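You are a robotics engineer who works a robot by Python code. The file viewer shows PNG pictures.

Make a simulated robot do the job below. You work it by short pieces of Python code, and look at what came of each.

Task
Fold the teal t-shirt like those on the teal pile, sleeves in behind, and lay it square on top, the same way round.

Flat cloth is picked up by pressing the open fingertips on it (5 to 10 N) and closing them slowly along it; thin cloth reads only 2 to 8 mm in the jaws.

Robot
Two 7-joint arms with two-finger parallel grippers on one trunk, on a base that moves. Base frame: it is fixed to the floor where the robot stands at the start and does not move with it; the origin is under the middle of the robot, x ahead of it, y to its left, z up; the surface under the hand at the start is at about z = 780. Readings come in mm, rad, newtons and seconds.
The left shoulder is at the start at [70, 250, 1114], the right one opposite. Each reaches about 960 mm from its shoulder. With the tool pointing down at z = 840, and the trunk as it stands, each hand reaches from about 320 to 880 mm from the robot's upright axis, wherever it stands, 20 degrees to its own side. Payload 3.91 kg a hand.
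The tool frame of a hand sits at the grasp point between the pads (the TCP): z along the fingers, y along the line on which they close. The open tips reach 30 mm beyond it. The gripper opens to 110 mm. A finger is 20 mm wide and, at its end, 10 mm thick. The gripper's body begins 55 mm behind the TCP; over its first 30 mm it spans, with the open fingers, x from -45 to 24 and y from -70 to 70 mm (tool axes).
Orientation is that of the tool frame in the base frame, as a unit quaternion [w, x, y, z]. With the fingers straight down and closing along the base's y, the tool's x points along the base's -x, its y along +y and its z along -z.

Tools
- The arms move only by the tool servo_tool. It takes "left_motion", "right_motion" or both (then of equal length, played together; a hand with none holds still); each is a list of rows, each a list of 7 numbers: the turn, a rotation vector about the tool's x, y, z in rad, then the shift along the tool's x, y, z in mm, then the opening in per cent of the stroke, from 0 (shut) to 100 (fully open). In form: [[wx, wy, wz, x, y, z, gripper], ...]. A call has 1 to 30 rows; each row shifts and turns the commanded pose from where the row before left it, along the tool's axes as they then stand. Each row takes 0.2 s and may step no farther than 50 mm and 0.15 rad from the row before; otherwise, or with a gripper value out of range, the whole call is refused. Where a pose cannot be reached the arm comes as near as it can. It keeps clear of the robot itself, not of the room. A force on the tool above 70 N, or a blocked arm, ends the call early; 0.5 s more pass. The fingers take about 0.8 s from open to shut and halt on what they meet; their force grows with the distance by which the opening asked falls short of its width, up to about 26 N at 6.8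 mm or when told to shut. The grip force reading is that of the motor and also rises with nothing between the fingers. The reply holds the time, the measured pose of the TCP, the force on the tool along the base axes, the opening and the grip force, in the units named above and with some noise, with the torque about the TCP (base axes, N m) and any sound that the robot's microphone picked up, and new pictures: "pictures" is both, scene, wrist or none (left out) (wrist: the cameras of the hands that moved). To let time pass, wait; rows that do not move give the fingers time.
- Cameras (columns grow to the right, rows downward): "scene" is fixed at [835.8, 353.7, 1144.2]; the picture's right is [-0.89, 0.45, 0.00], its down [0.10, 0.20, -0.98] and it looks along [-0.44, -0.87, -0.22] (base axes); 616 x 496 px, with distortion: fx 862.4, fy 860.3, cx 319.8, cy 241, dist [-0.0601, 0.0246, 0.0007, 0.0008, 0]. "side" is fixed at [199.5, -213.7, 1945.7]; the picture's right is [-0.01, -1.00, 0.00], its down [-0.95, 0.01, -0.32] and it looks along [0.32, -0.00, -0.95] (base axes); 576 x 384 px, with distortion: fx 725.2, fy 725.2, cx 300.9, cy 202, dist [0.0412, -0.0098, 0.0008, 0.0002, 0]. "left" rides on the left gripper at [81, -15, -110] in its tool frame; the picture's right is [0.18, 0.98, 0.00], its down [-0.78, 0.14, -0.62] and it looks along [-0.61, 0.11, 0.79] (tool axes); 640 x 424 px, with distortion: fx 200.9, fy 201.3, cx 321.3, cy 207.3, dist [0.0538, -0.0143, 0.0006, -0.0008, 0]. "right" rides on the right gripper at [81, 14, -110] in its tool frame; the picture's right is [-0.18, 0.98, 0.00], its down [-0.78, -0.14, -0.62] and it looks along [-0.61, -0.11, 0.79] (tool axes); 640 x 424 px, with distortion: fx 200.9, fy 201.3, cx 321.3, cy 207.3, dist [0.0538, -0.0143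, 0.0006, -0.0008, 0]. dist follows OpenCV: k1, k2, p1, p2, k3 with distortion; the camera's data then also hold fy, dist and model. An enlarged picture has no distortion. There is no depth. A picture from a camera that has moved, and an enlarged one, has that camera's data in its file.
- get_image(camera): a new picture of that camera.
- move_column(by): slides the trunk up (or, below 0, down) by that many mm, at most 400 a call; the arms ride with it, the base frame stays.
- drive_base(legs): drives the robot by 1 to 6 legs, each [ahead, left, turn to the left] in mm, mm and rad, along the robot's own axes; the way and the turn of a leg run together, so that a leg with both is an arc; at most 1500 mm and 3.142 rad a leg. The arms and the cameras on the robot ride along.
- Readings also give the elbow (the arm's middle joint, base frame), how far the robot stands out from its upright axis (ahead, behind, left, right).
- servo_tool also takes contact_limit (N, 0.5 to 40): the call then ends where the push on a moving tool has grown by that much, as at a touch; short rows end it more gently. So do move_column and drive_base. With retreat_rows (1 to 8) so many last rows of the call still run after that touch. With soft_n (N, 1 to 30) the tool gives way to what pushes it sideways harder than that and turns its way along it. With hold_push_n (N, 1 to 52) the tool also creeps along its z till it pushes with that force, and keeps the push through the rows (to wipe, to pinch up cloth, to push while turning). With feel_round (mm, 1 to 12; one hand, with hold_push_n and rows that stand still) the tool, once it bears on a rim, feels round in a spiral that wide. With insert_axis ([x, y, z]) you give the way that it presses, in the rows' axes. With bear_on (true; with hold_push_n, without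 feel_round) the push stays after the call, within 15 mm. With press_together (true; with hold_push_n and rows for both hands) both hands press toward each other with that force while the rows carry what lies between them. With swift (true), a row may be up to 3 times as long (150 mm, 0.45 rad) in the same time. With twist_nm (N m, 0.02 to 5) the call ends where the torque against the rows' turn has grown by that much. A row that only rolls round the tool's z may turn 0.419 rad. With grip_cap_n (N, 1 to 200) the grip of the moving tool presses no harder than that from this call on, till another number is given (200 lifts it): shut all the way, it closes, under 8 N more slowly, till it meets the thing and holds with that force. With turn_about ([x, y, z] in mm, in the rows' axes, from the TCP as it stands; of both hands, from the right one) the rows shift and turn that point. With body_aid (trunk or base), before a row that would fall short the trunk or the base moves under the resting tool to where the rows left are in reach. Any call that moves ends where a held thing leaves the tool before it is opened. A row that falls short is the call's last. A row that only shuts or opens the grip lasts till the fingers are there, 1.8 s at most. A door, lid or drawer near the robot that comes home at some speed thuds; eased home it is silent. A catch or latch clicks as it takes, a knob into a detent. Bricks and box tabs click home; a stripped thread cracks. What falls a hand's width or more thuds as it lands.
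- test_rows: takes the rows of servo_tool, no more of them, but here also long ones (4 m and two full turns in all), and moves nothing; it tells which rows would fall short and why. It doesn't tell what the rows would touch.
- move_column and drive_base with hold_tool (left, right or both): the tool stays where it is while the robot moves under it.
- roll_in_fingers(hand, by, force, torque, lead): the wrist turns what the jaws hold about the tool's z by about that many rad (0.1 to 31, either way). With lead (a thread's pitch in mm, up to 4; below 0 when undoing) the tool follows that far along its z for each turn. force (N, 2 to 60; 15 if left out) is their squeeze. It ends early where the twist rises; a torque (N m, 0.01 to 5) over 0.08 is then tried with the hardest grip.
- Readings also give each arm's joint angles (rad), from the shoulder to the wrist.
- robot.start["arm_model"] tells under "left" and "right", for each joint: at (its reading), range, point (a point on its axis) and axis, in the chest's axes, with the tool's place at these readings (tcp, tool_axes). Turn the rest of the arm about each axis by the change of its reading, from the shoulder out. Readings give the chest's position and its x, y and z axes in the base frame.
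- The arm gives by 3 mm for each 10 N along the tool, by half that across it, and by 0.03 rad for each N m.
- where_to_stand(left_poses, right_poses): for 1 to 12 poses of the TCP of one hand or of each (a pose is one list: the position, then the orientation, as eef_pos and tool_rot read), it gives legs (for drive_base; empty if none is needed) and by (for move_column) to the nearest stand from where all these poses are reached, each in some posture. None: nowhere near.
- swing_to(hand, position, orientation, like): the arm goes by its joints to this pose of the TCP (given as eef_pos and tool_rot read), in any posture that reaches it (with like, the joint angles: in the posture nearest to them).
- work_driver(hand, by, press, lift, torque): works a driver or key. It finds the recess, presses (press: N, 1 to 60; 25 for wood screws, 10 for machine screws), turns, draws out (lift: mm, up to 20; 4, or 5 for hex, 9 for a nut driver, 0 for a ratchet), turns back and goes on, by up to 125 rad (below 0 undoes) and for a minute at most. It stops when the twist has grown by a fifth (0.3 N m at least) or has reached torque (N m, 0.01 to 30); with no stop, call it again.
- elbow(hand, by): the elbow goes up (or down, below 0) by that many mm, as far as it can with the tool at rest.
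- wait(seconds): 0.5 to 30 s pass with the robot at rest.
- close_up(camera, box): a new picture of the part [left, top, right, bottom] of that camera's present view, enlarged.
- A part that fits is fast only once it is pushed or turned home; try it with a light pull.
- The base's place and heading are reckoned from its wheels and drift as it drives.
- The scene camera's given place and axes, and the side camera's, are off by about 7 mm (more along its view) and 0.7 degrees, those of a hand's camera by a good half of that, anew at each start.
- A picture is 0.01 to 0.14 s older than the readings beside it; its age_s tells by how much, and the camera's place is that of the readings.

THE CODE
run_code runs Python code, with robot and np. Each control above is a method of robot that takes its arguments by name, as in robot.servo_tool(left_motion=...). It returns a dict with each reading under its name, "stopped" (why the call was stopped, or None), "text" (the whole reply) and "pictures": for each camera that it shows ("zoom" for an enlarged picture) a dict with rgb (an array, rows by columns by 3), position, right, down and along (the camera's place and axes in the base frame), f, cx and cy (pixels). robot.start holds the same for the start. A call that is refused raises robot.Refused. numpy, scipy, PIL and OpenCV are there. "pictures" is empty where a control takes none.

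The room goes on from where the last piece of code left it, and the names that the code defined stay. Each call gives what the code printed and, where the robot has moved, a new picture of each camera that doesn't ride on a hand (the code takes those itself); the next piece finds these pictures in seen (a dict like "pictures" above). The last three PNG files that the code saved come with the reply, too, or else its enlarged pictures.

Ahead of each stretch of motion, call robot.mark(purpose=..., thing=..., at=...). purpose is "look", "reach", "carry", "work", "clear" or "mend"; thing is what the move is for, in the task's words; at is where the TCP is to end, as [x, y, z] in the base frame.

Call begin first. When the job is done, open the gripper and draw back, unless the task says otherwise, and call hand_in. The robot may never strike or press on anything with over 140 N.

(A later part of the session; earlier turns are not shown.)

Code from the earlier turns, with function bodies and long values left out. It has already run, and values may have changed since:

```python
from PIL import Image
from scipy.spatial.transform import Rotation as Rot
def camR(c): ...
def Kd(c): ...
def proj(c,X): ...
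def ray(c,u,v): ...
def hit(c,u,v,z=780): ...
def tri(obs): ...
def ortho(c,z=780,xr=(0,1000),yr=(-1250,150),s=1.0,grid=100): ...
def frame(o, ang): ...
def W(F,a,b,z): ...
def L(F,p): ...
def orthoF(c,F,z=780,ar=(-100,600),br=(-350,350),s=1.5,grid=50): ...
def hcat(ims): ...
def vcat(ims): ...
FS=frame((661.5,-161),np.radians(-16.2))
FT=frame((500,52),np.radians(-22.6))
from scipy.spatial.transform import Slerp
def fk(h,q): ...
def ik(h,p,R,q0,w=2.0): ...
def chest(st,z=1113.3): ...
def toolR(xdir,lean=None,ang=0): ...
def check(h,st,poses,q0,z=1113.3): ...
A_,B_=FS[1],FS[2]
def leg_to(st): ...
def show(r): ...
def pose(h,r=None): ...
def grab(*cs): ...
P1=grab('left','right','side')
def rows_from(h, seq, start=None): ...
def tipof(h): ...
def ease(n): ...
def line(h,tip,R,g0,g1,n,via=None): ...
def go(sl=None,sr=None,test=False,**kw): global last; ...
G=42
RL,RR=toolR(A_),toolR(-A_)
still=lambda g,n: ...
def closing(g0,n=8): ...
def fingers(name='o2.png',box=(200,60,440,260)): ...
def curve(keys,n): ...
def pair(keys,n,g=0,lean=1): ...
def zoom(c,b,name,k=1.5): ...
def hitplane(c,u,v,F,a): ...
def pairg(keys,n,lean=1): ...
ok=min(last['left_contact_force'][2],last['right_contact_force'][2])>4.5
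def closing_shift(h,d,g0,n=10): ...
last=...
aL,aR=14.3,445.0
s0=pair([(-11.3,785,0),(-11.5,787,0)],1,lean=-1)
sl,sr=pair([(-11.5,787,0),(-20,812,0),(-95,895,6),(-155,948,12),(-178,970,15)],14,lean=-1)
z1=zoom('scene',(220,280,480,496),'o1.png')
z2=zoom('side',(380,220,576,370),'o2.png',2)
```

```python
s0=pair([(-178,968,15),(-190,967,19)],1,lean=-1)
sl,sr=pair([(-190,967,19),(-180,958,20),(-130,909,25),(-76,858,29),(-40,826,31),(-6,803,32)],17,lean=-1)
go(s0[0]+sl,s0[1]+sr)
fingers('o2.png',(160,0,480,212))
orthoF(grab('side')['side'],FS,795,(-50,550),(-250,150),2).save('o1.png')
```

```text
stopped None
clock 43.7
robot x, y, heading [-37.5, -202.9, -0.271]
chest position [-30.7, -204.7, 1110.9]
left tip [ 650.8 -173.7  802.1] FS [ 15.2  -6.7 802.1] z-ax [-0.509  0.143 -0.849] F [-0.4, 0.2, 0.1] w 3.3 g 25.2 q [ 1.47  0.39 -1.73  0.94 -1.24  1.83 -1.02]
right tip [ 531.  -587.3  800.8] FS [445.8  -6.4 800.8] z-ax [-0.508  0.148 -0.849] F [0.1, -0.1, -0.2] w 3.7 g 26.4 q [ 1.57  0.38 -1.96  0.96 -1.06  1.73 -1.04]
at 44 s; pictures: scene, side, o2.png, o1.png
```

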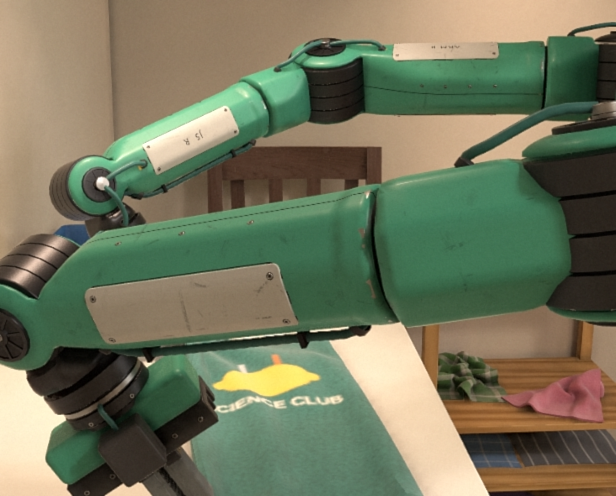

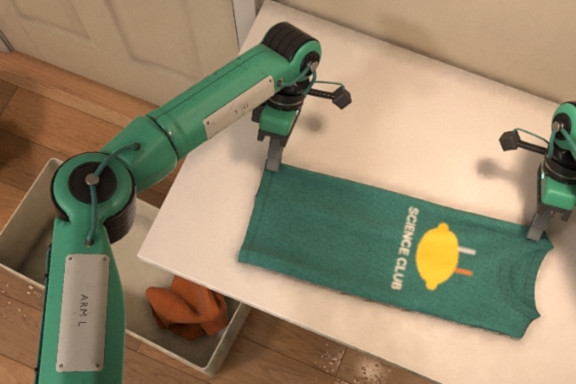

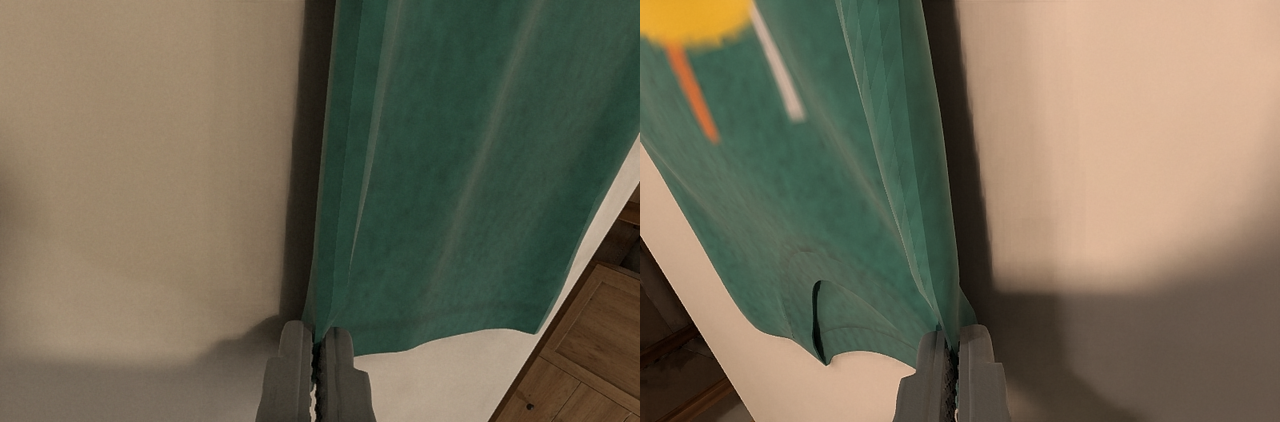

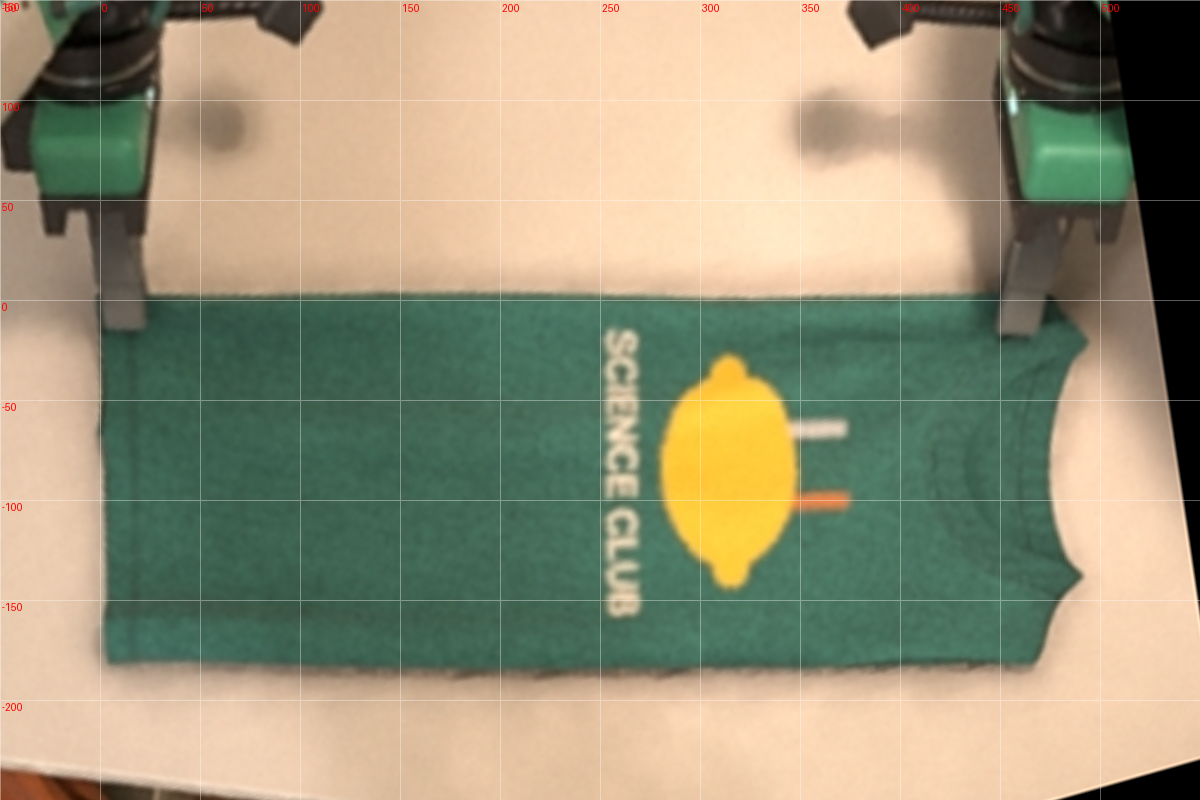

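```python
def segd(p1,p2,q1,q2):
    t=np.linspace(0,1,25)[:,None];a=p1+(p2-p1)*t;b=q1+(q2-q1)*t
    return np.min(np.linalg.norm(a[:,None]-b[None],axis=2))
def check2(st,PL,PR,ql,qr,z=1113.3):
    c,Rz=chest(st,z);ql=np.array(ql);qr=np.array(qr)
    for (tl,Rl),(tr,Rr) in zip(PL,PR):
        ql,el=ik('left',Rz.T@(tl-30*Rl[:,2]-c),Rz.T@Rl,ql);qr,er=ik('right',Rz.T@(tr-30*Rr[:,2]-c),Rz.T@Rr,qr)
        pl,_,a=fk('left',ql);pr,_,b=fk('right',qr)
        d=min(segd(a[3],a[5],b[5],pr),segd(b[3],b[5],a[5],pl),segd(a[3],a[5],b[3],b[5]))
        print(np.round(L(FT,tl)),'err %.1f %.1f'%(el,er),'d %.0f'%d,np.round(ql,2),np.round(qr,2))
    return ql,qr
st0=last['robot x, y, heading']
U_,V_=FT[1],FT[2]
ql,qr=check2(st0,[(W(FS,238,-11,z),toolR(B_)) for z in(850,787)]+[(W(FS,238+da,-11,z),toolR(B_)) for da,z in((100,920),(180,1075))],
  [(W(FS,238,-169,z),toolR(-B_)) for z in(850,787)]+[(W(FS,238+da,-169,z),toolR(-B_)) for da,z in((100,920),(180,1075))],last['left_joint angles'],last['right_joint angles'])
path=[(1040,1075,0),(1030,1040,5),(900,930,22),(790,835,35)]
for u,v,hd in [(850,-420,-22.6),(800,-400,-30),(800,-420,-22.6),(760,-400,-35)]:
    print('stance',u,v,hd)
    st=np.r_[W(FT,u,v,0)[:2],np.radians(hd)]
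    check2(st,[(W(FT,uu,210,z),toolR(V_,U_,t)) for uu,z,t in path],[(W(FT,uu,52,z),toolR(-V_,U_,t)) for uu,z,t in path],ql,qr)
PF=grab('left','right')
hcat([orthoF(c,FT,0,(0,1800),(-1300,500),0.4,200) for c in (P1['right'],PF['right'])]).save('o1.png')
Image.fromarray(PF['right']['rgb']).resize((1280,848),Image.LANCZOS).save('o2.png')
```

```text
[372. 247. 850.] err 0.0 0.0 d 137 [ 1.57  0.2  -1.69  1.31 -1.54  1.46  1.1 ] [ 1.67  0.35 -1.8   1.89 -1.54  1.36 -1.61]
[372. 247. 787.] err 0.0 0.0 d 137 [ 1.48  0.18 -1.73  1.28 -1.6   1.38  1.09] [ 1.58  0.33 -1.87  1.85 -1.65  1.29 -1.6 ]
[472. 258. 920.] err 0.0 0.0 d 137 [ 1.64 -0.04 -1.62  1.08 -1.48  1.56  1.11] [ 1.78  0.62 -1.75  2.03 -1.44  1.45 -1.75]
[ 551.  267. 1075.] err 0.0 0.0 d 124 [ 1.85 -0.34 -1.52  0.6  -1.38  1.77  0.96] [ 2.    0.8  -1.59  1.97 -1.18  1.71 -1.93]
stance 850 -420 -22.6
[1040.  210. 1075.] err 0.0 0.0 d 132 [ 1.85 -0.3  -1.51  0.72 -1.37  1.76  1.05] [ 2.    0.82 -1.59  2.02 -1.17  1.71 -1.91]
[1030.  210. 1040.] err 0.0 0.0 d 138 [ 1.78 -0.18 -1.5   0.91 -1.38  1.65  1.12] [ 1.97  0.76 -1.64  2.05 -1.24  1.7  -1.86]
[900. 210. 930.] err 0.0 0.0 d 140 [ 1.53  0.32 -1.46  1.46 -1.46  1.32  1.12] [ 1.84  0.25 -1.81  1.87 -1.36  1.72 -1.58]
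[790. 210. 835.] err 0.0 0.0 d 121 [ 1.28  0.63 -1.4   1.58 -1.41  1.09  0.83] [ 1.67 -0.18 -1.94  1.46 -1.4   1.8  -1.55]
stance 800 -400 -30
[1040.  210. 1075.] err 0.0 0.0 d 144 [ 1.85 -0.21 -1.51  0.83 -1.37  1.76  1.19] [ 1.99  0.79 -1.57  2.   -1.18  1.71 -2.04]
[1030.  210. 1040.] err 0.0 0.0 d 148 [ 1.78 -0.1  -1.5   1.01 -1.38  1.64  1.26] [ 1.96  0.73 -1.63  2.03 -1.25  1.7  -1.97]
[900. 210. 930.] err 0.0 0.0 d 150 [ 1.53  0.41 -1.47  1.59 -1.5   1.29  1.29] [ 1.84  0.23 -1.8   1.91 -1.39  1.71 -1.64]
[790. 210. 835.] err 0.0 0.0 d 137 [ 1.29  0.75 -1.44  1.74 -1.48  1.    1.01] [ 1.69 -0.2  -1.94  1.55 -1.43  1.79 -1.57]
stance 800 -420 -22.6
[1040.  210. 1075.] err 24.8 0.0 d 134 [ 1.88 -0.35 -1.57  0.69 -1.3   1.68  1.07] [ 2.01  0.94 -1.59  2.03 -1.18  1.75 -2.01]
[1030.  210. 1040.] err 0.0 0.0 d 132 [ 1.82 -0.35 -1.57  0.68 -1.3   1.63  1.05] [ 1.97  0.88 -1.64  2.07 -1.26  1.74 -1.95]
[900. 210. 930.] err 0.0 0.0 d 142 [ 1.59  0.21 -1.55  1.38 -1.4   1.25  1.14] [ 1.83  0.38 -1.8   1.96 -1.4   1.74 -1.61]
[790. 210. 835.] err 0.0 0.0 d 129 [ 1.35  0.54 -1.51  1.55 -1.39  1.01  0.89] [ 1.67 -0.05 -1.93  1.6  -1.45  1.81 -1.53]
stance 760 -400 -35
[1040.  210. 1075.] err 0.0 0.0 d 145 [ 1.85 -0.2  -1.52  0.78 -1.37  1.76  1.22] [ 1.97  0.76 -1.57  1.93 -1.2   1.72 -2.16]
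[1030.  210. 1040.] err 0.0 0.0 d 150 [ 1.78 -0.08 -1.51  0.97 -1.39  1.64  1.29] [ 1.94  0.71 -1.63  1.97 -1.28  1.71 -2.1 ]
[900. 210. 930.] err 0.0 0.0 d 153 [ 1.54  0.44 -1.48  1.6  -1.52  1.27  1.36] [ 1.84  0.23 -1.79  1.9  -1.43  1.72 -1.73]
[790. 210. 835.] err 0.0 0.0 d 144 [ 1.3   0.8  -1.46  1.79 -1.52  0.96  1.12] [ 1.69 -0.2  -1.94  1.58 -1.48  1.79 -1.62]
at 44 s; pictures: o1.png, o2.png
```

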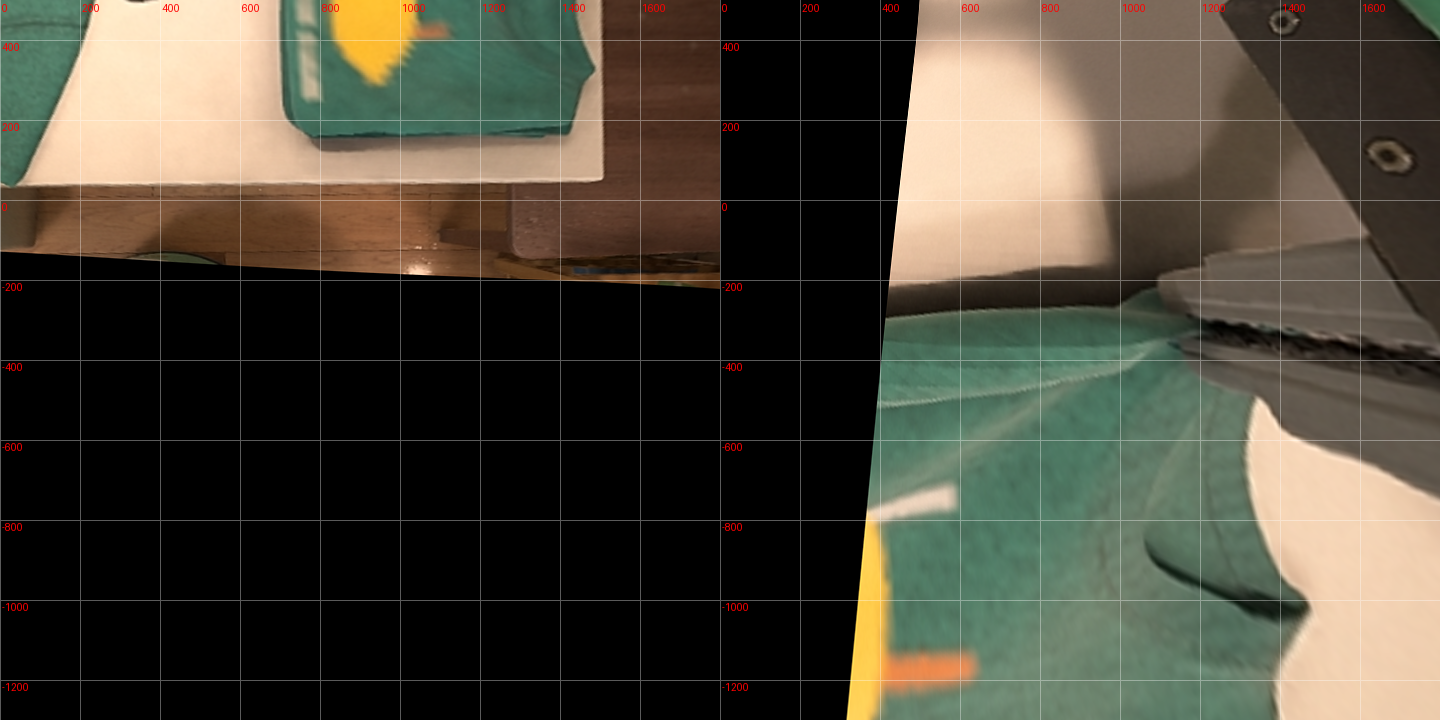

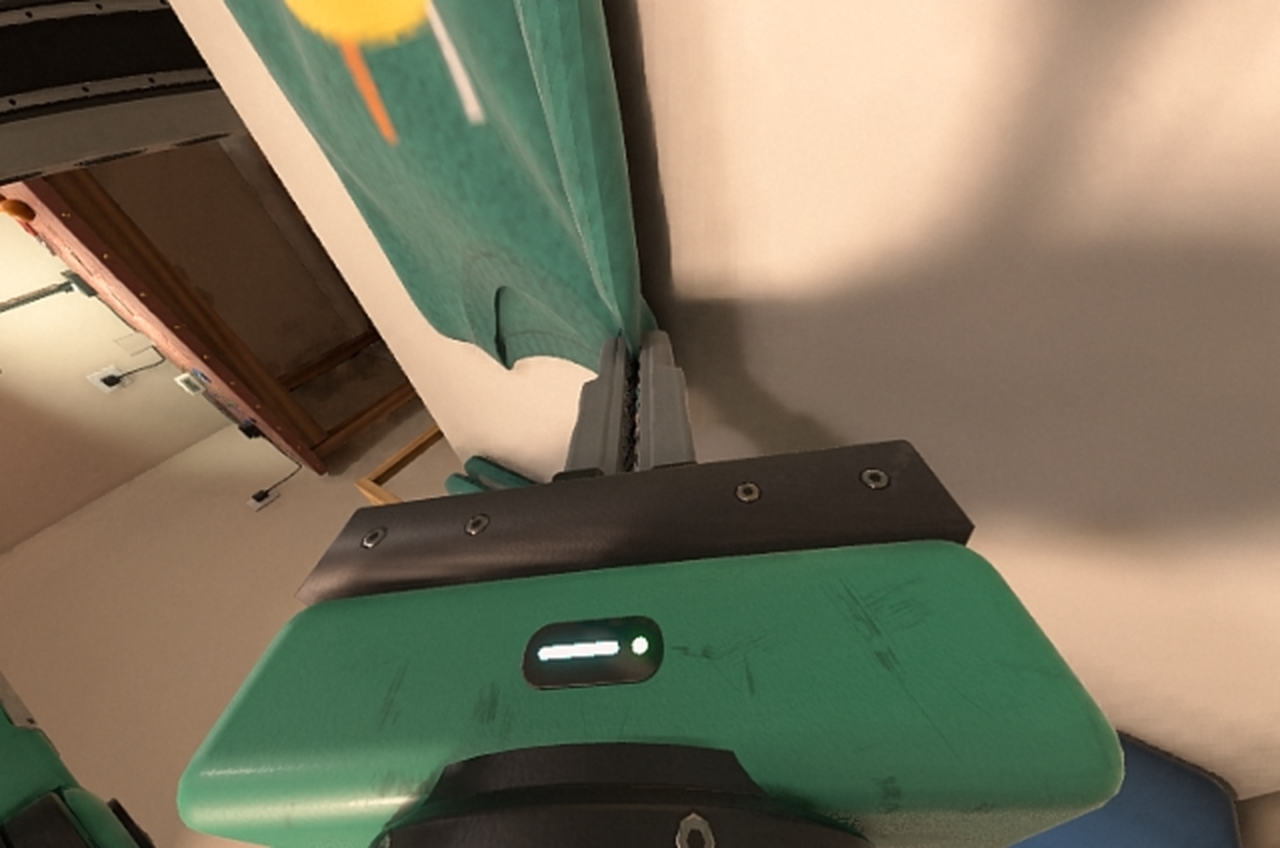

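```python
G2=48
def release_then(h,tip,R,g1,n,via):
    t0,R0=tipof(h);seq=[(t0,R0,14),(t0-8*R0[:,2],R0,14),(t0-24*R0[:,2],R0,16)]
    t1=seq[-1][0];sl_=Slerp([0,1],Rot.from_matrix([R0,R]));v0=t1-35*R0[:,2]
    for s in np.clip(ease(n),0,1):
        p=(1-s)**3*t1+3*s*(1-s)**2*v0+3*s*s*(1-s)*via+s**3*tip
        seq.append((p,sl_(s).as_matrix(),16+(g1-16)*min(1,s*1.5)))
    return seq
RL2,RR2=toolR(B_),toolR(-B_)
sl=release_then('left',W(FS,238,-11,826),RL2,G2,15,W(FS,215,-5,880))
sr=release_then('right',W(FS,237,-169,826),RR2,G2,15,W(FS,290,-185,880))
go(sl,sr,test=True)
```

```text
every row is in reach
at 44 s; pictures: scene, side
```

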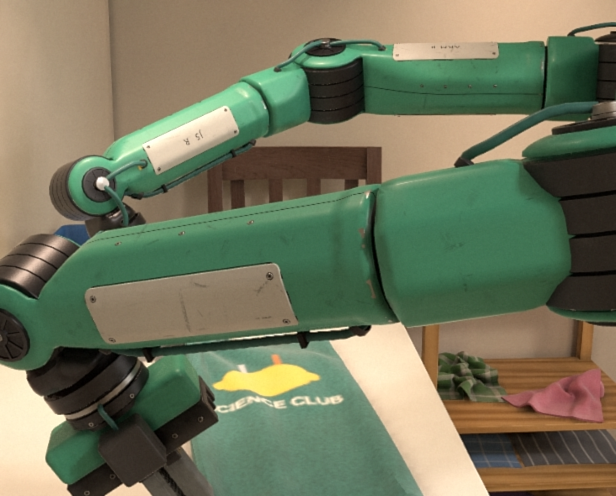

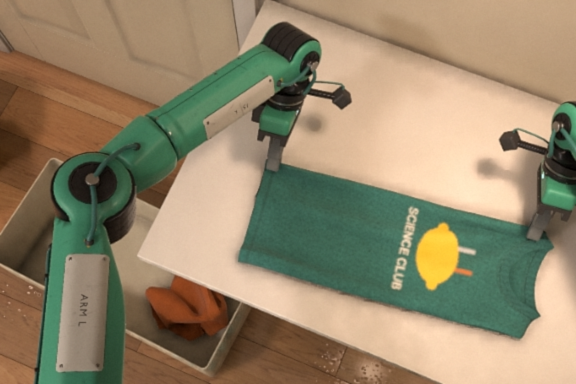

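```python
def hand_pts(tip,R):
    p=tip-30*R[:,2];g=lambda x,y,z:np.stack(np.meshgrid(x,y,z),-1).reshape(-1,3)
    pts=np.r_[g(np.linspace(-45,24,5),np.linspace(-72,72,9),[-55,-85,-110]),g([60,105],[-35,0,35],[-90,-135]),
      np.array([[50*np.cos(t),50*np.sin(t),z] for t in np.linspace(0,6.28,16) for z in(-130,-160,-190,-230)])]
    return p+pts@R.T
gaps=[np.min(np.linalg.norm(hand_pts(a[0],a[1])[:,None]-hand_pts(b[0],b[1])[None],axis=2)) for a,b in zip(sl,sr)]
print(np.round(gaps))
if min(gaps)>35:
    robot.mark(purpose='reach',thing='teal t-shirt, let go of far fold and go to the middle line',at=[float(x) for x in W(FS,238,-11,856)])
    go(sl,sr)
    P2=grab('left','right','side')
    hcat([orthoF(P2['left'],FS,795,(100,380),(-220,50),2.2),orthoF(P2['right'],FS,795,(100,380),(-220,50),2.2)]).save('o1.png')
    hcat([Image.fromarray(P2[h]['rgb']) for h in ['left','right']]).save('o2.png')
    orthoF(P2['side'],FS,795,(-50,550),(-250,150),2).save('o3.png')
```

```text
[221. 221. 221. 219. 204. 179. 156. 144. 140. 123.  85.  65.  37.   5.
  40.  58.  61.  60.]
at 44 s; pictures: none, as the robot has not moved
```

```python
sl=release_then('left',W(FS,238,-11,826),RL2,G2,15,W(FS,170,15,880))
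sr=release_then('right',W(FS,237,-169,826),RR2,G2,15,W(FS,360,-225,880))
gaps=[np.min(np.linalg.norm(hand_pts(a[0],a[1])[:,None]-hand_pts(b[0],b[1])[None],axis=2)) for a,b in zip(sl,sr)]
print(np.round(gaps))
t=robot.test_rows(left_motion=rows_from('left',sl),right_motion=rows_from('right',sr))['text'];print(t)
if min(gaps)>35 and t.startswith('every'):
    robot.mark(purpose='reach',thing='teal t-shirt, let go of far fold and go to the middle line',at=[float(x) for x in W(FS,238,-11,856)])
    go(sl,sr)
    P2=grab('left','right','side')
    hcat([orthoF(P2['left'],FS,795,(100,380),(-220,50),2.2),orthoF(P2['right'],FS,795,(100,380),(-220,50),2.2)]).save('o1.png')
    hcat([Image.fromarray(P2[h]['rgb']) for h in ['left','right']]).save('o2.png')
    orthoF(P2['side'],FS,795,(-50,550),(-250,150),2).save('o3.png')
```

```text
[221. 221. 221. 220. 207. 187. 174. 171. 176. 166. 136. 118.  93.  54.
  49.  68.  67.  60.]
every row is in reach
stopped None
clock 48.4
robot x, y, heading [-37.5, -202.9, -0.271]
chest position [-31.4, -204.6, 1111.4]
left tip [ 584.2 -385.9  826.5] FS [237.6 -11.4 826.5] z-ax [ 0.001 -0.008 -1.   ] F [-0.3, 0.1, 0.3] w 52.5 g 0.1 q [ 1.64  0.19 -1.85  1.34 -1.44  1.32  1.1 ]
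right tip [ 433.8 -340.7  826.3] FS [ 236.1 -168.5  826.3] z-ax [-0.007 -0.003 -1.   ] F [0.0, -0.3, 0.1] w 52.5 g 0.1 q [ 1.68  0.33 -1.86  1.88 -1.55  1.31 -1.6 ]
at 48 s; pictures: scene, side, o1.png, o2.png, o3.png
```

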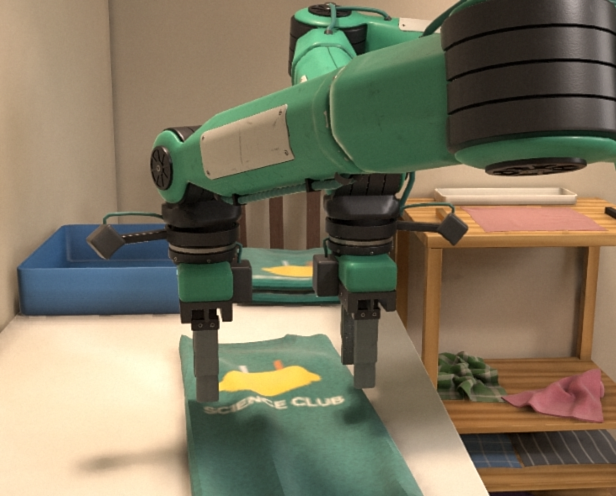

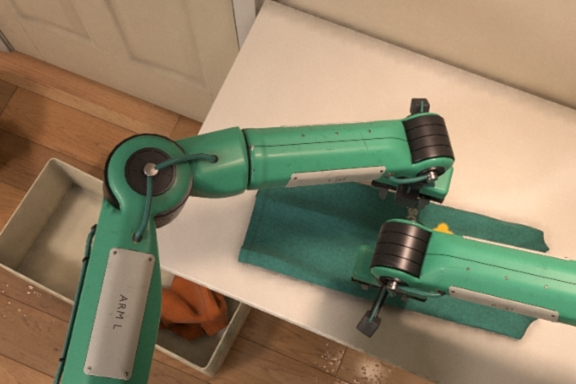

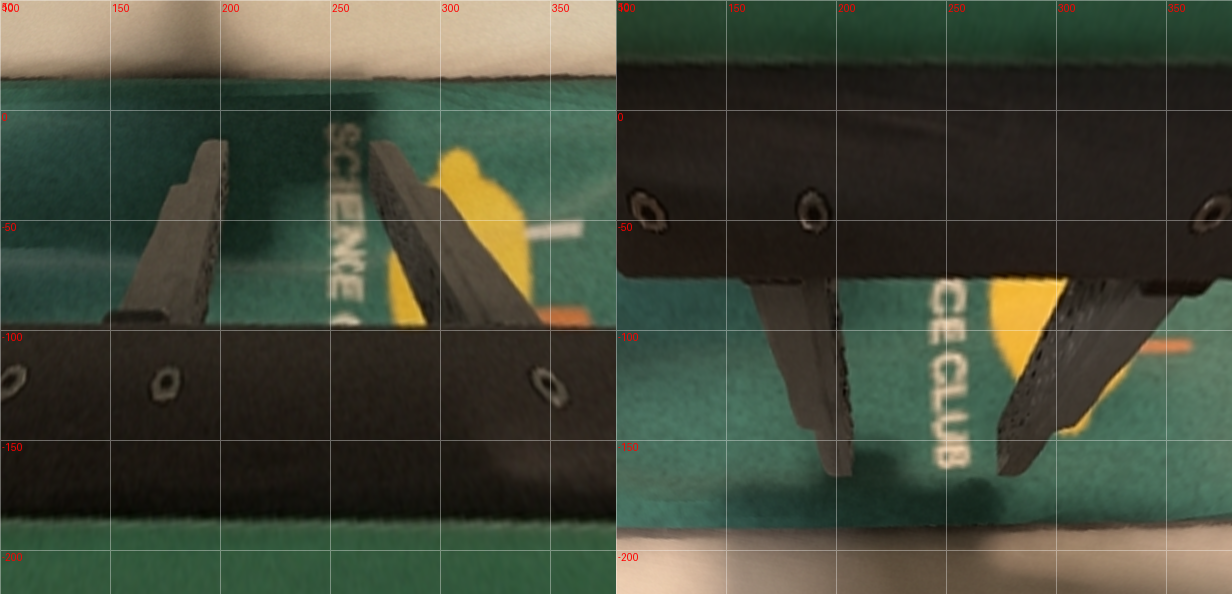

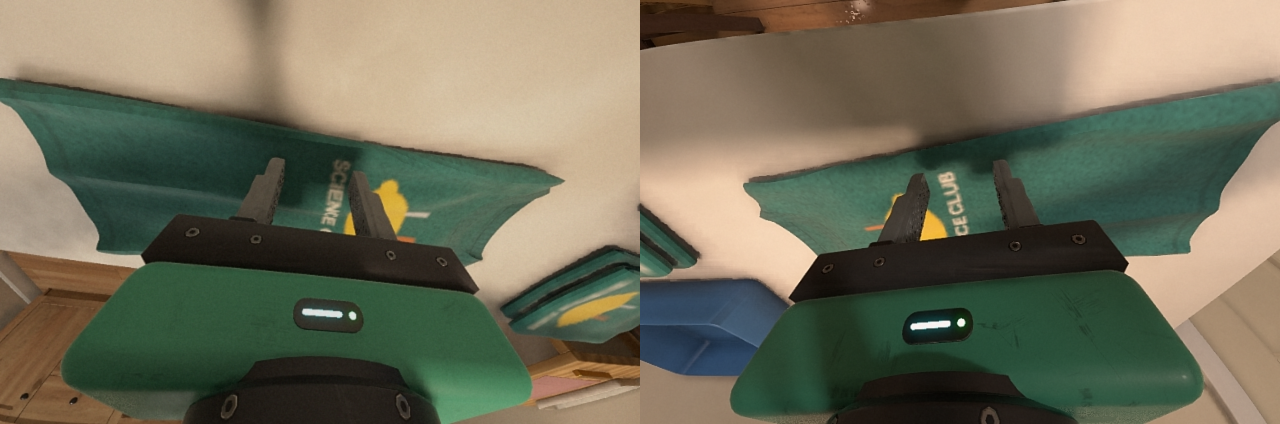

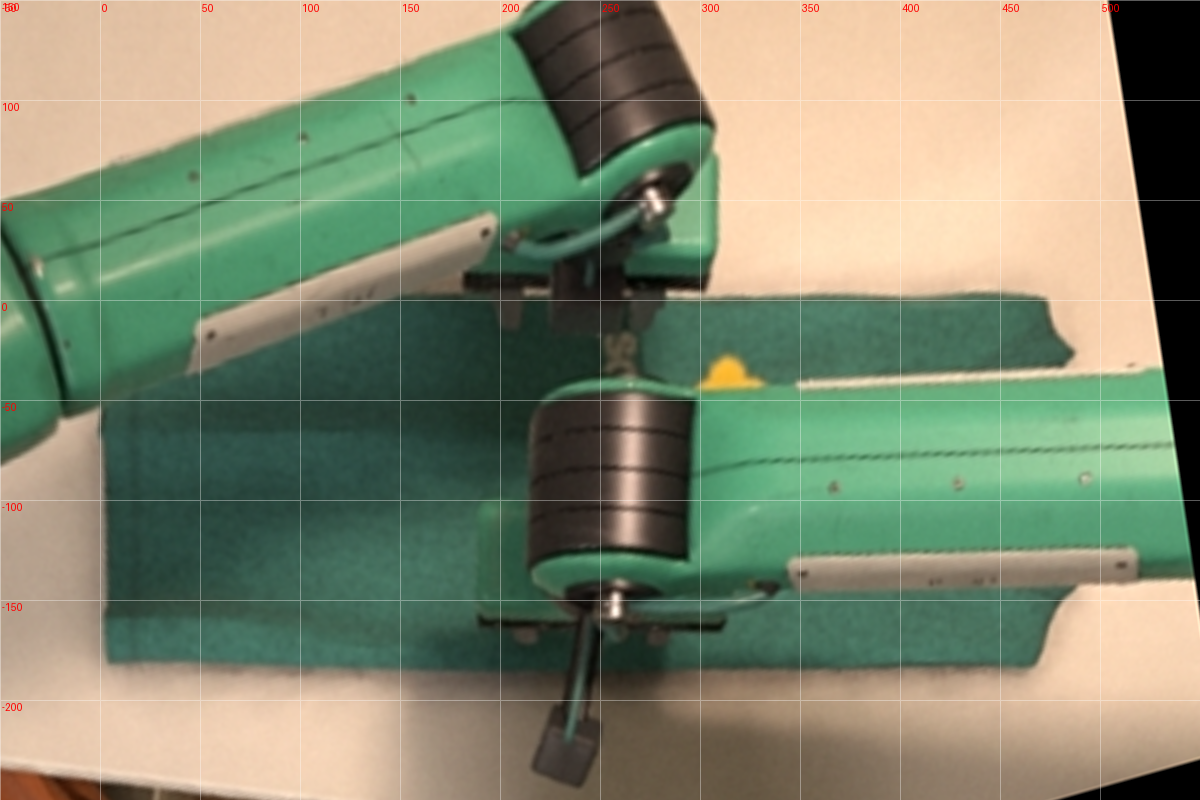

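```python
robot.mark(purpose='reach',thing='teal t-shirt, middle line',at=[float(x) for x in W(FS,237.5,-8,818)])
go(line('left',W(FS,237.5,-8,791),RL2,G2,G2,3),line('right',W(FS,228.5,-168,790),RR2,G2,G2,3))
last=robot.servo_tool(left_motion=still(G2,6),right_motion=still(G2,6),hold_push_n=8);show(last)
fingers('o1.png')
ok=min(last['left_contact_force'][2],last['right_contact_force'][2])>5.5
print(ok)
```

```text
stopped None
clock 49.5
robot x, y, heading [-37.5, -202.9, -0.271]
chest position [-31.3, -204.8, 1111.4]
left tip [ 587.4 -387.   791.2] FS [237.7  -8.1 791.2] z-ax [-0.007  0.007 -1.   ] F [-0.3, 0.1, 0.3] w 52.5 g 0.1 q [ 1.59  0.17 -1.87  1.29 -1.46  1.3   1.09]
right tip [ 436.3 -334.3  789.5] FS [ 229.2 -167.9  789.5] z-ax [ 0.003  0.004 -1.   ] F [-0.2, -0.4, 0.5] w 52.5 g 0.1 q [ 1.62  0.3  -1.89  1.85 -1.62  1.26 -1.59]
stopped None
clock 50.8
robot x, y, heading [-37.6, -202.9, -0.271]
chest position [-33.0, -204.5, 1111.4]
left tip [ 587.3 -386.9  786.6] FS [237.6  -8.2 786.6] z-ax [-0.005  0.005 -1.   ] F [-0.7, 1.3, 7.8] w 52.5 g 0.0 q [ 1.58  0.17 -1.87  1.28 -1.47  1.29  1.09]
right tip [ 436.6 -334.1  786. ] FS [ 228.9 -167.7  786. ] z-ax [ 0.009  0.005 -1.   ] F [-0.3, -2.0, 7.7] w 52.5 g 0.1 q [ 1.61  0.3  -1.9   1.85 -1.63  1.25 -1.58]
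True
at 51 s; pictures: scene, side, o1.png
```

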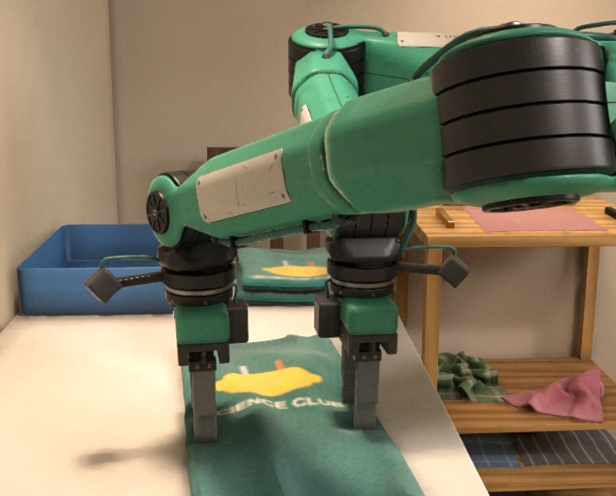

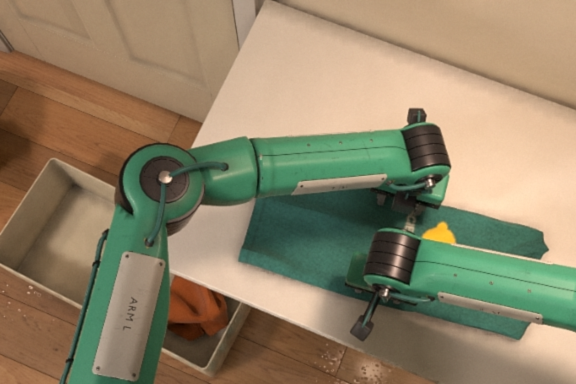

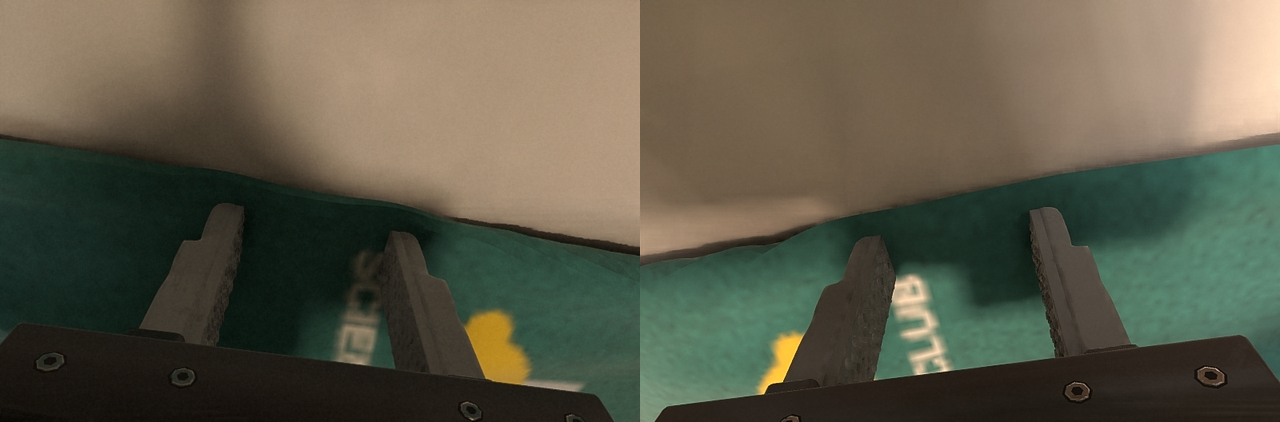

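```python
robot.mark(purpose='work',thing='teal t-shirt, pinch middle line',at=[float(x) for x in pose('left')[0]])
last=robot.servo_tool(left_motion=closing(G2,8),right_motion=closing(G2,8),hold_push_n=8);show(last)
fingers('o1.png')
z1=zoom('scene',(150,320,440,496),'o2.png',2)
```

```text
stopped None
clock 59.0
robot x, y, heading [-37.5, -202.9, -0.271]
chest position [-33.1, -204.1, 1111.3]
left tip [ 587.6 -386.9  786.9] FS [237.6  -7.9 786.9] z-ax [-0.002  0.002 -1.   ] F [-0.9, 0.7, 8.1] w 8.5 g 11.1 q [ 1.58  0.17 -1.87  1.28 -1.47  1.29  1.09]
right tip [ 436.5 -333.3  786. ] FS [ 228.2 -168.   786. ] z-ax [ 0.001  0.006 -1.   ] F [-0.6, 1.0, 8.4] w 8.1 g 9.5 q [ 1.61  0.3  -1.89  1.84 -1.62  1.26 -1.59]
at 59 s; pictures: scene, side, o1.png, o2.png
```

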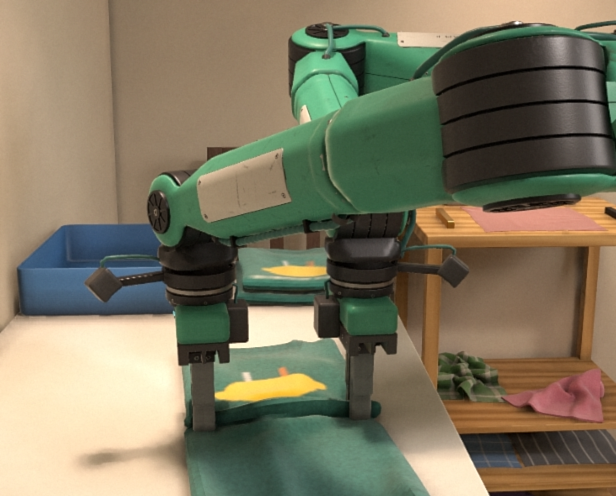

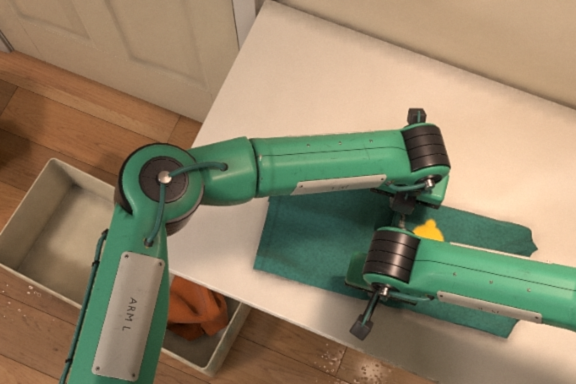

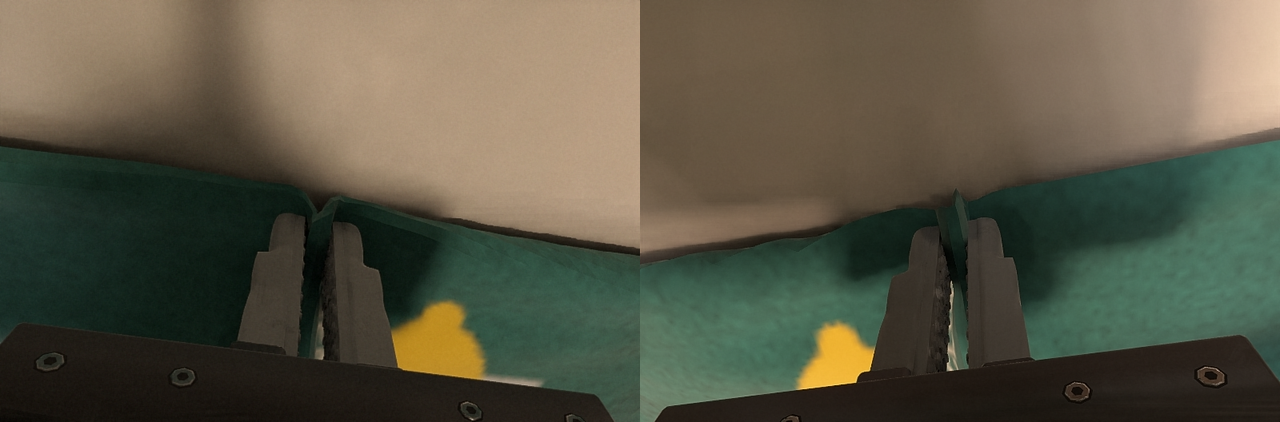

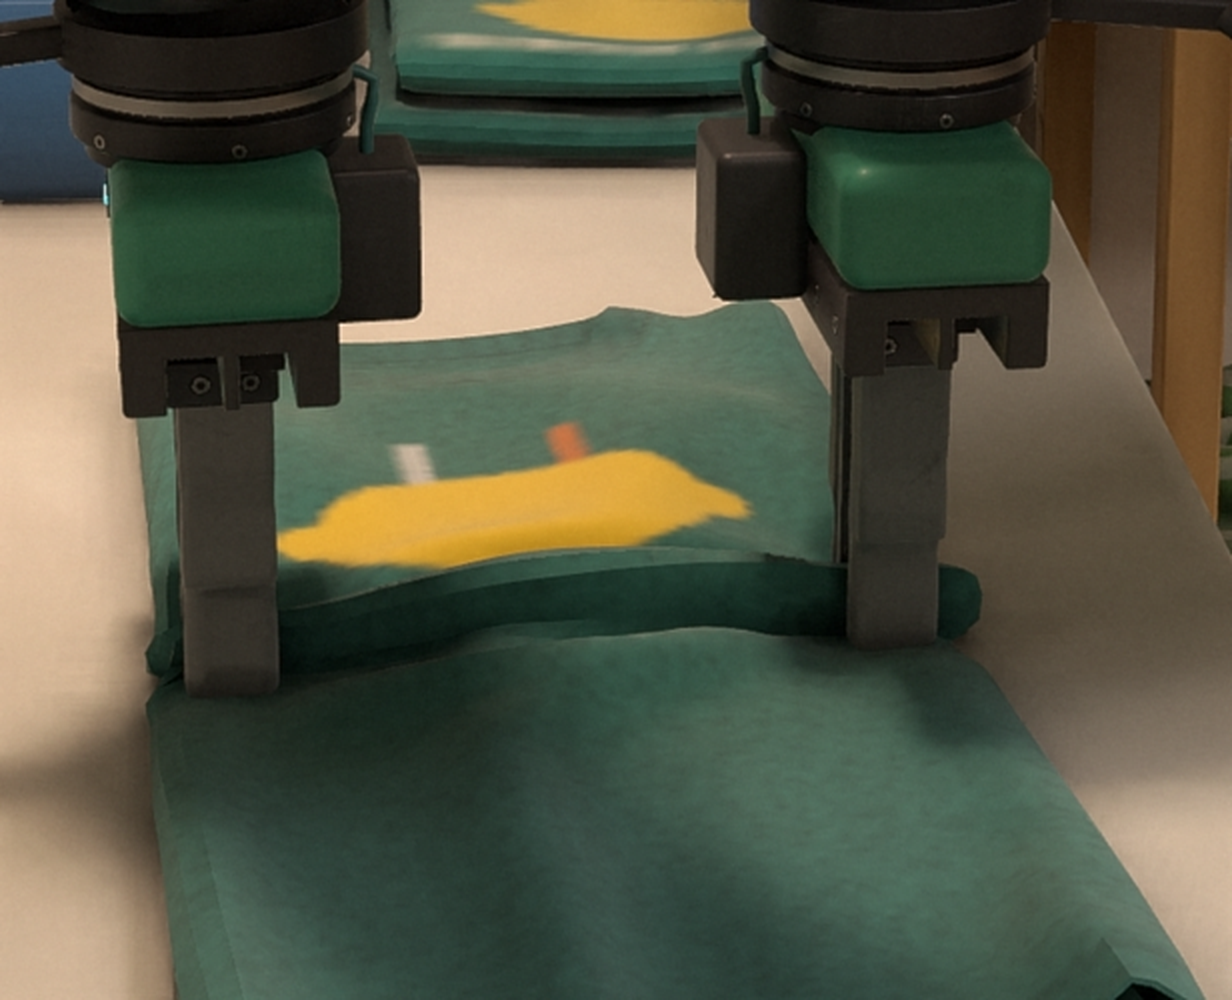

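```python
def both(keys,n,g=0):
    c=curve(keys,n);tl,_=tipof('left');tr,_=tipof('right')
    return ([(tl+A_*a+np.array([0,0,z]),RL2,g) for a,z in c],[(tr+A_*a+np.array([0,0,z]),RR2,g) for a,z in c])
s0=both([(0,0),(0,2)],1)
sl,sr=both([(0,2),(6,25),(70,105),(130,195),(150,285)],20)
sl,sr=s0[0]+sl,s0[1]+sr
t=robot.test_rows(left_motion=rows_from('left',sl),right_motion=rows_from('right',sr))['text'];print(t)
if t.startswith('every'):
    robot.mark(purpose='work',thing='teal t-shirt, fold in half by lifting the middle line',at=[float(x) for x in sl[-1][0]+[0,0,30]])
    go(sl,sr)
    z1=zoom('scene',(120,130,440,440),'o1.png',1.5)
    hcat([Image.fromarray(c['rgb']) for c in grab('left','right').values()]).save('o2.png')
```

```text
every row is in reach
stopped None
clock 64.4
robot x, y, heading [-37.5, -202.9, -0.271]
chest position [-32.0, -206.0, 1113.3]
left tip [ 545.3 -530.3 1067.7] FS [ 387.    -8.5 1067.7] z-ax [-0.005  0.005 -1.   ] F [-0.9, 0.2, -0.2] w 6.7 g 5.7 q [ 1.9  -0.21 -1.64  0.8  -1.24  1.7   1.01]
right tip [ 394.9 -476.2 1068.1] FS [ 377.1 -168.  1068.1] z-ax [ 0.001 -0.008 -1.   ] F [0.7, -0.4, -0.3] w 8.1 g 8.8 q [ 2.04  0.69 -1.64  1.96 -1.16  1.65 -1.86]
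at 65 s; pictures: scene, side, o1.png, o2.png
```

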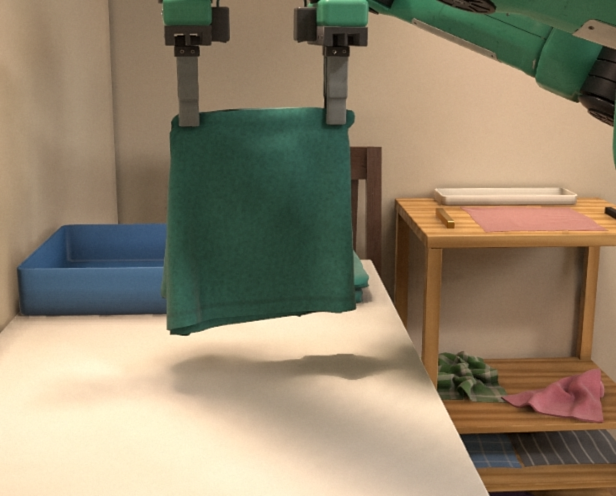

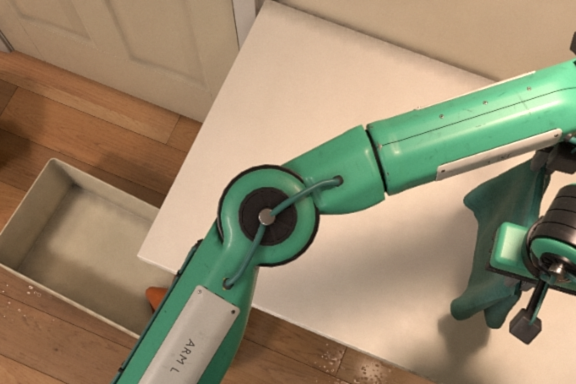

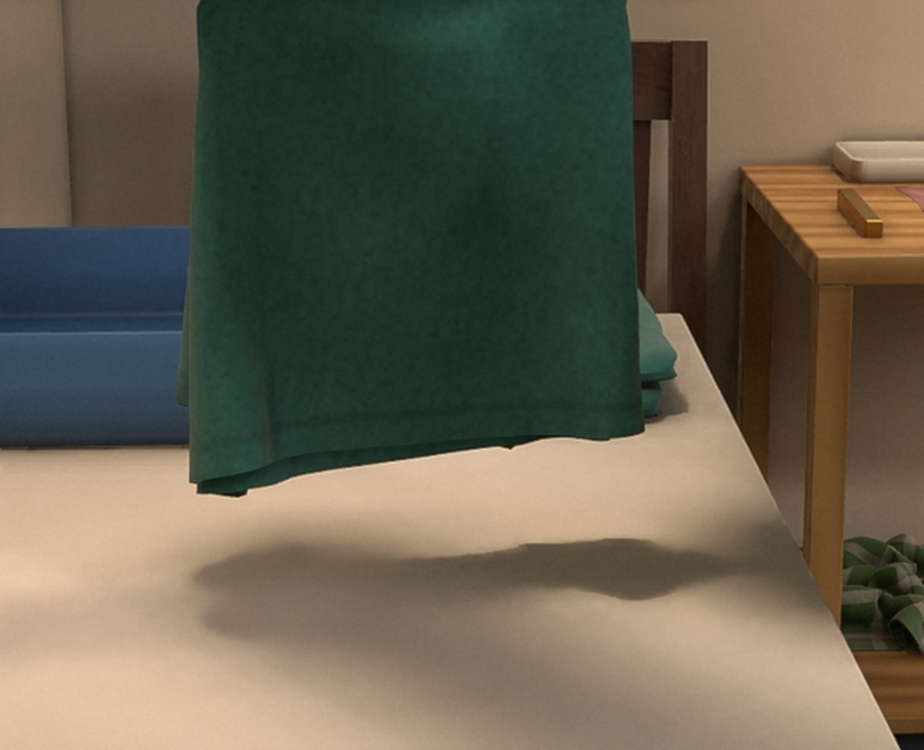

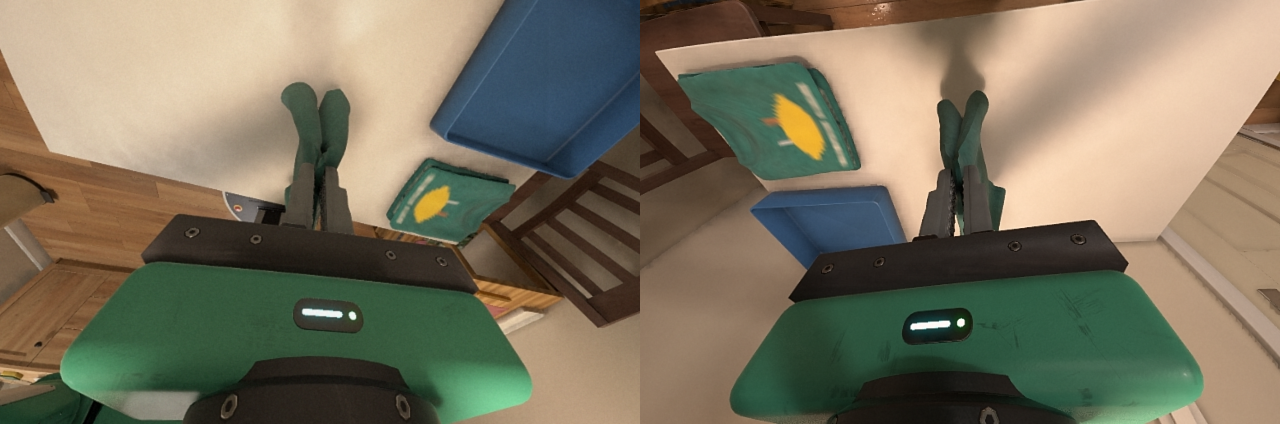

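```python
def Rz(a): return Rot.from_euler('z',a).as_matrix()
tl0,Rl0=tipof('left');tr0,Rr0=tipof('right')
mid0=(tl0+tr0)/2; half=(tl0-tr0)/2; half[2]=0
print(L(FS,tl0)-L(FS,tr0))
def packet(mid,yaw,tilt=0,g=0):
    # yaw: heading of the fold line (cloth), tilt: fingers point toward collar
    Q=Rz(yaw-np.radians(-16.2));b=Q@B_;a=Q@A_
    return (mid+Q@half,toolR(b,a,tilt),g),(mid-Q@half,toolR(-b,a,tilt),g)
yawP=np.radians(-21.3)
path=[(1070,138,1085,0),(1050,137,1040,5),(900,132,930,20),(787,127,835,32)]
PP=[packet(W(FT,u,v,z),yawP,t) for u,v,z,t in path]
for u,v,hd in [(850,-400,-27),(870,-400,-24),(830,-400,-30)]:
    print(u,v,hd);st=np.r_[W(FT,u,v,0)[:2],np.radians(hd)]
    check2(st,[p[0][:2] for p in PP],[p[1][:2] for p in PP],last['left_joint angles'],last['right_joint angles'])
st=np.r_[W(FT,850,-400,0)[:2],np.radians(-27)];s0=np.array(last['robot x, y, heading'])
rel=Rz(-st[2])@(W(FT,1070,138,1085)-np.r_[st[:2],0]);midpre=np.r_[s0[:2],0]+Rz(s0[2])@rel;yawpre=yawP-st[2]+s0[2]
print('pre',L(FT,mid0),L(FT,midpre),np.degrees(yawpre))
leg=leg_to(st);print(leg)
p=s0.copy()
for i in range(10):
    p[:2]+=(Rz(p[2]+leg[2]/20)[:2,:2]@leg[:2])/10;p[2]+=leg[2]/10
    print(np.round(L(FT,np.r_[p[:2],0])[:2]),np.round(L(FT,np.r_[p[:2],0]+Rz(p[2])@rel)))
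```

```text
[  9.90105706 159.50940935  -0.40023993]
850 -400 -27
[1073.  218. 1085.] err 0.0 0.0 d 136 [ 1.92 -0.26 -1.63  0.75 -1.22  1.72  1.13] [ 2.05  0.79 -1.62  2.   -1.14  1.7  -2.01]
[1053.  217. 1040.] err 0.0 0.0 d 143 [ 1.86 -0.11 -1.63  1.01 -1.25  1.57  1.22] [ 2.01  0.71 -1.68  2.04 -1.22  1.67 -1.93]
[903. 212. 930.] err 0.0 0.0 d 146 [ 1.66  0.43 -1.64  1.6  -1.38  1.21  1.24] [ 1.88  0.17 -1.82  1.87 -1.34  1.65 -1.6 ]
[790. 207. 835.] err 0.0 0.0 d 132 [ 1.44  0.77 -1.64  1.74 -1.38  0.96  0.96] [ 1.71 -0.27 -1.95  1.49 -1.37  1.73 -1.56]
870 -400 -24
[1073.  218. 1085.] err 0.0 0.0 d 133 [ 1.92 -0.28 -1.62  0.76 -1.22  1.72  1.1 ] [ 2.06  0.81 -1.62  2.03 -1.13  1.69 -1.95]
[1053.  217. 1040.] err 0.0 0.0 d 140 [ 1.86 -0.13 -1.62  1.   -1.25  1.57  1.19] [ 2.02  0.73 -1.68  2.07 -1.21  1.66 -1.86]
[903. 212. 930.] err 0.0 0.0 d 142 [ 1.65  0.4  -1.63  1.57 -1.36  1.22  1.19] [ 1.88  0.17 -1.82  1.88 -1.32  1.65 -1.56]
[790. 207. 835.] err 0.0 0.0 d 127 [ 1.43  0.74 -1.62  1.7  -1.36  0.98  0.9 ] [ 1.71 -0.26 -1.95  1.47 -1.35  1.73 -1.53]
830 -400 -30
[1073.  218. 1085.] err 0.0 0.0 d 138 [ 1.92 -0.24 -1.64  0.75 -1.23  1.72  1.15] [ 2.04  0.77 -1.61  1.96 -1.15  1.7  -2.08]
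[1053.  217. 1040.] err 0.0 0.0 d 145 [ 1.86 -0.09 -1.64  1.01 -1.25  1.57  1.25] [ 2.    0.69 -1.67  2.01 -1.24  1.67 -1.99]
[903. 212. 930.] err 0.0 0.0 d 148 [ 1.67  0.46 -1.65  1.62 -1.39  1.2   1.29] [ 1.87  0.16 -1.81  1.87 -1.36  1.65 -1.65]
[790. 207. 835.] err 0.0 0.0 d 137 [ 1.45  0.81 -1.65  1.78 -1.4   0.93  1.02] [ 1.72 -0.28 -1.95  1.5  -1.39  1.73 -1.58]
pre [ 524.09136676  185.80595889 1067.90089975] [ 550.47915759  172.74041692 1085.        ] -9.827156248045313
[-11.26813399210842, -408.64594819087085, -0.20023889803846895]
[ 483. -395.] [ 603.  174. 1085.]
[ 523. -392.] [ 655.  174. 1085.]
[ 564. -390.] [ 707.  173. 1085.]
[ 605. -389.] [ 759.  171. 1085.]
[ 646. -389.] [ 811.  168. 1085.]
[ 687. -389.] [ 863.  164. 1085.]
[ 728. -391.] [ 915.  159. 1085.]
[ 769. -393.] [ 967.  153. 1085.]
[ 809. -396.] [1018.  146. 1085.]
[ 850. -400.] [1070.  138. 1085.]
at 65 s; pictures: none, as the robot has not moved
```

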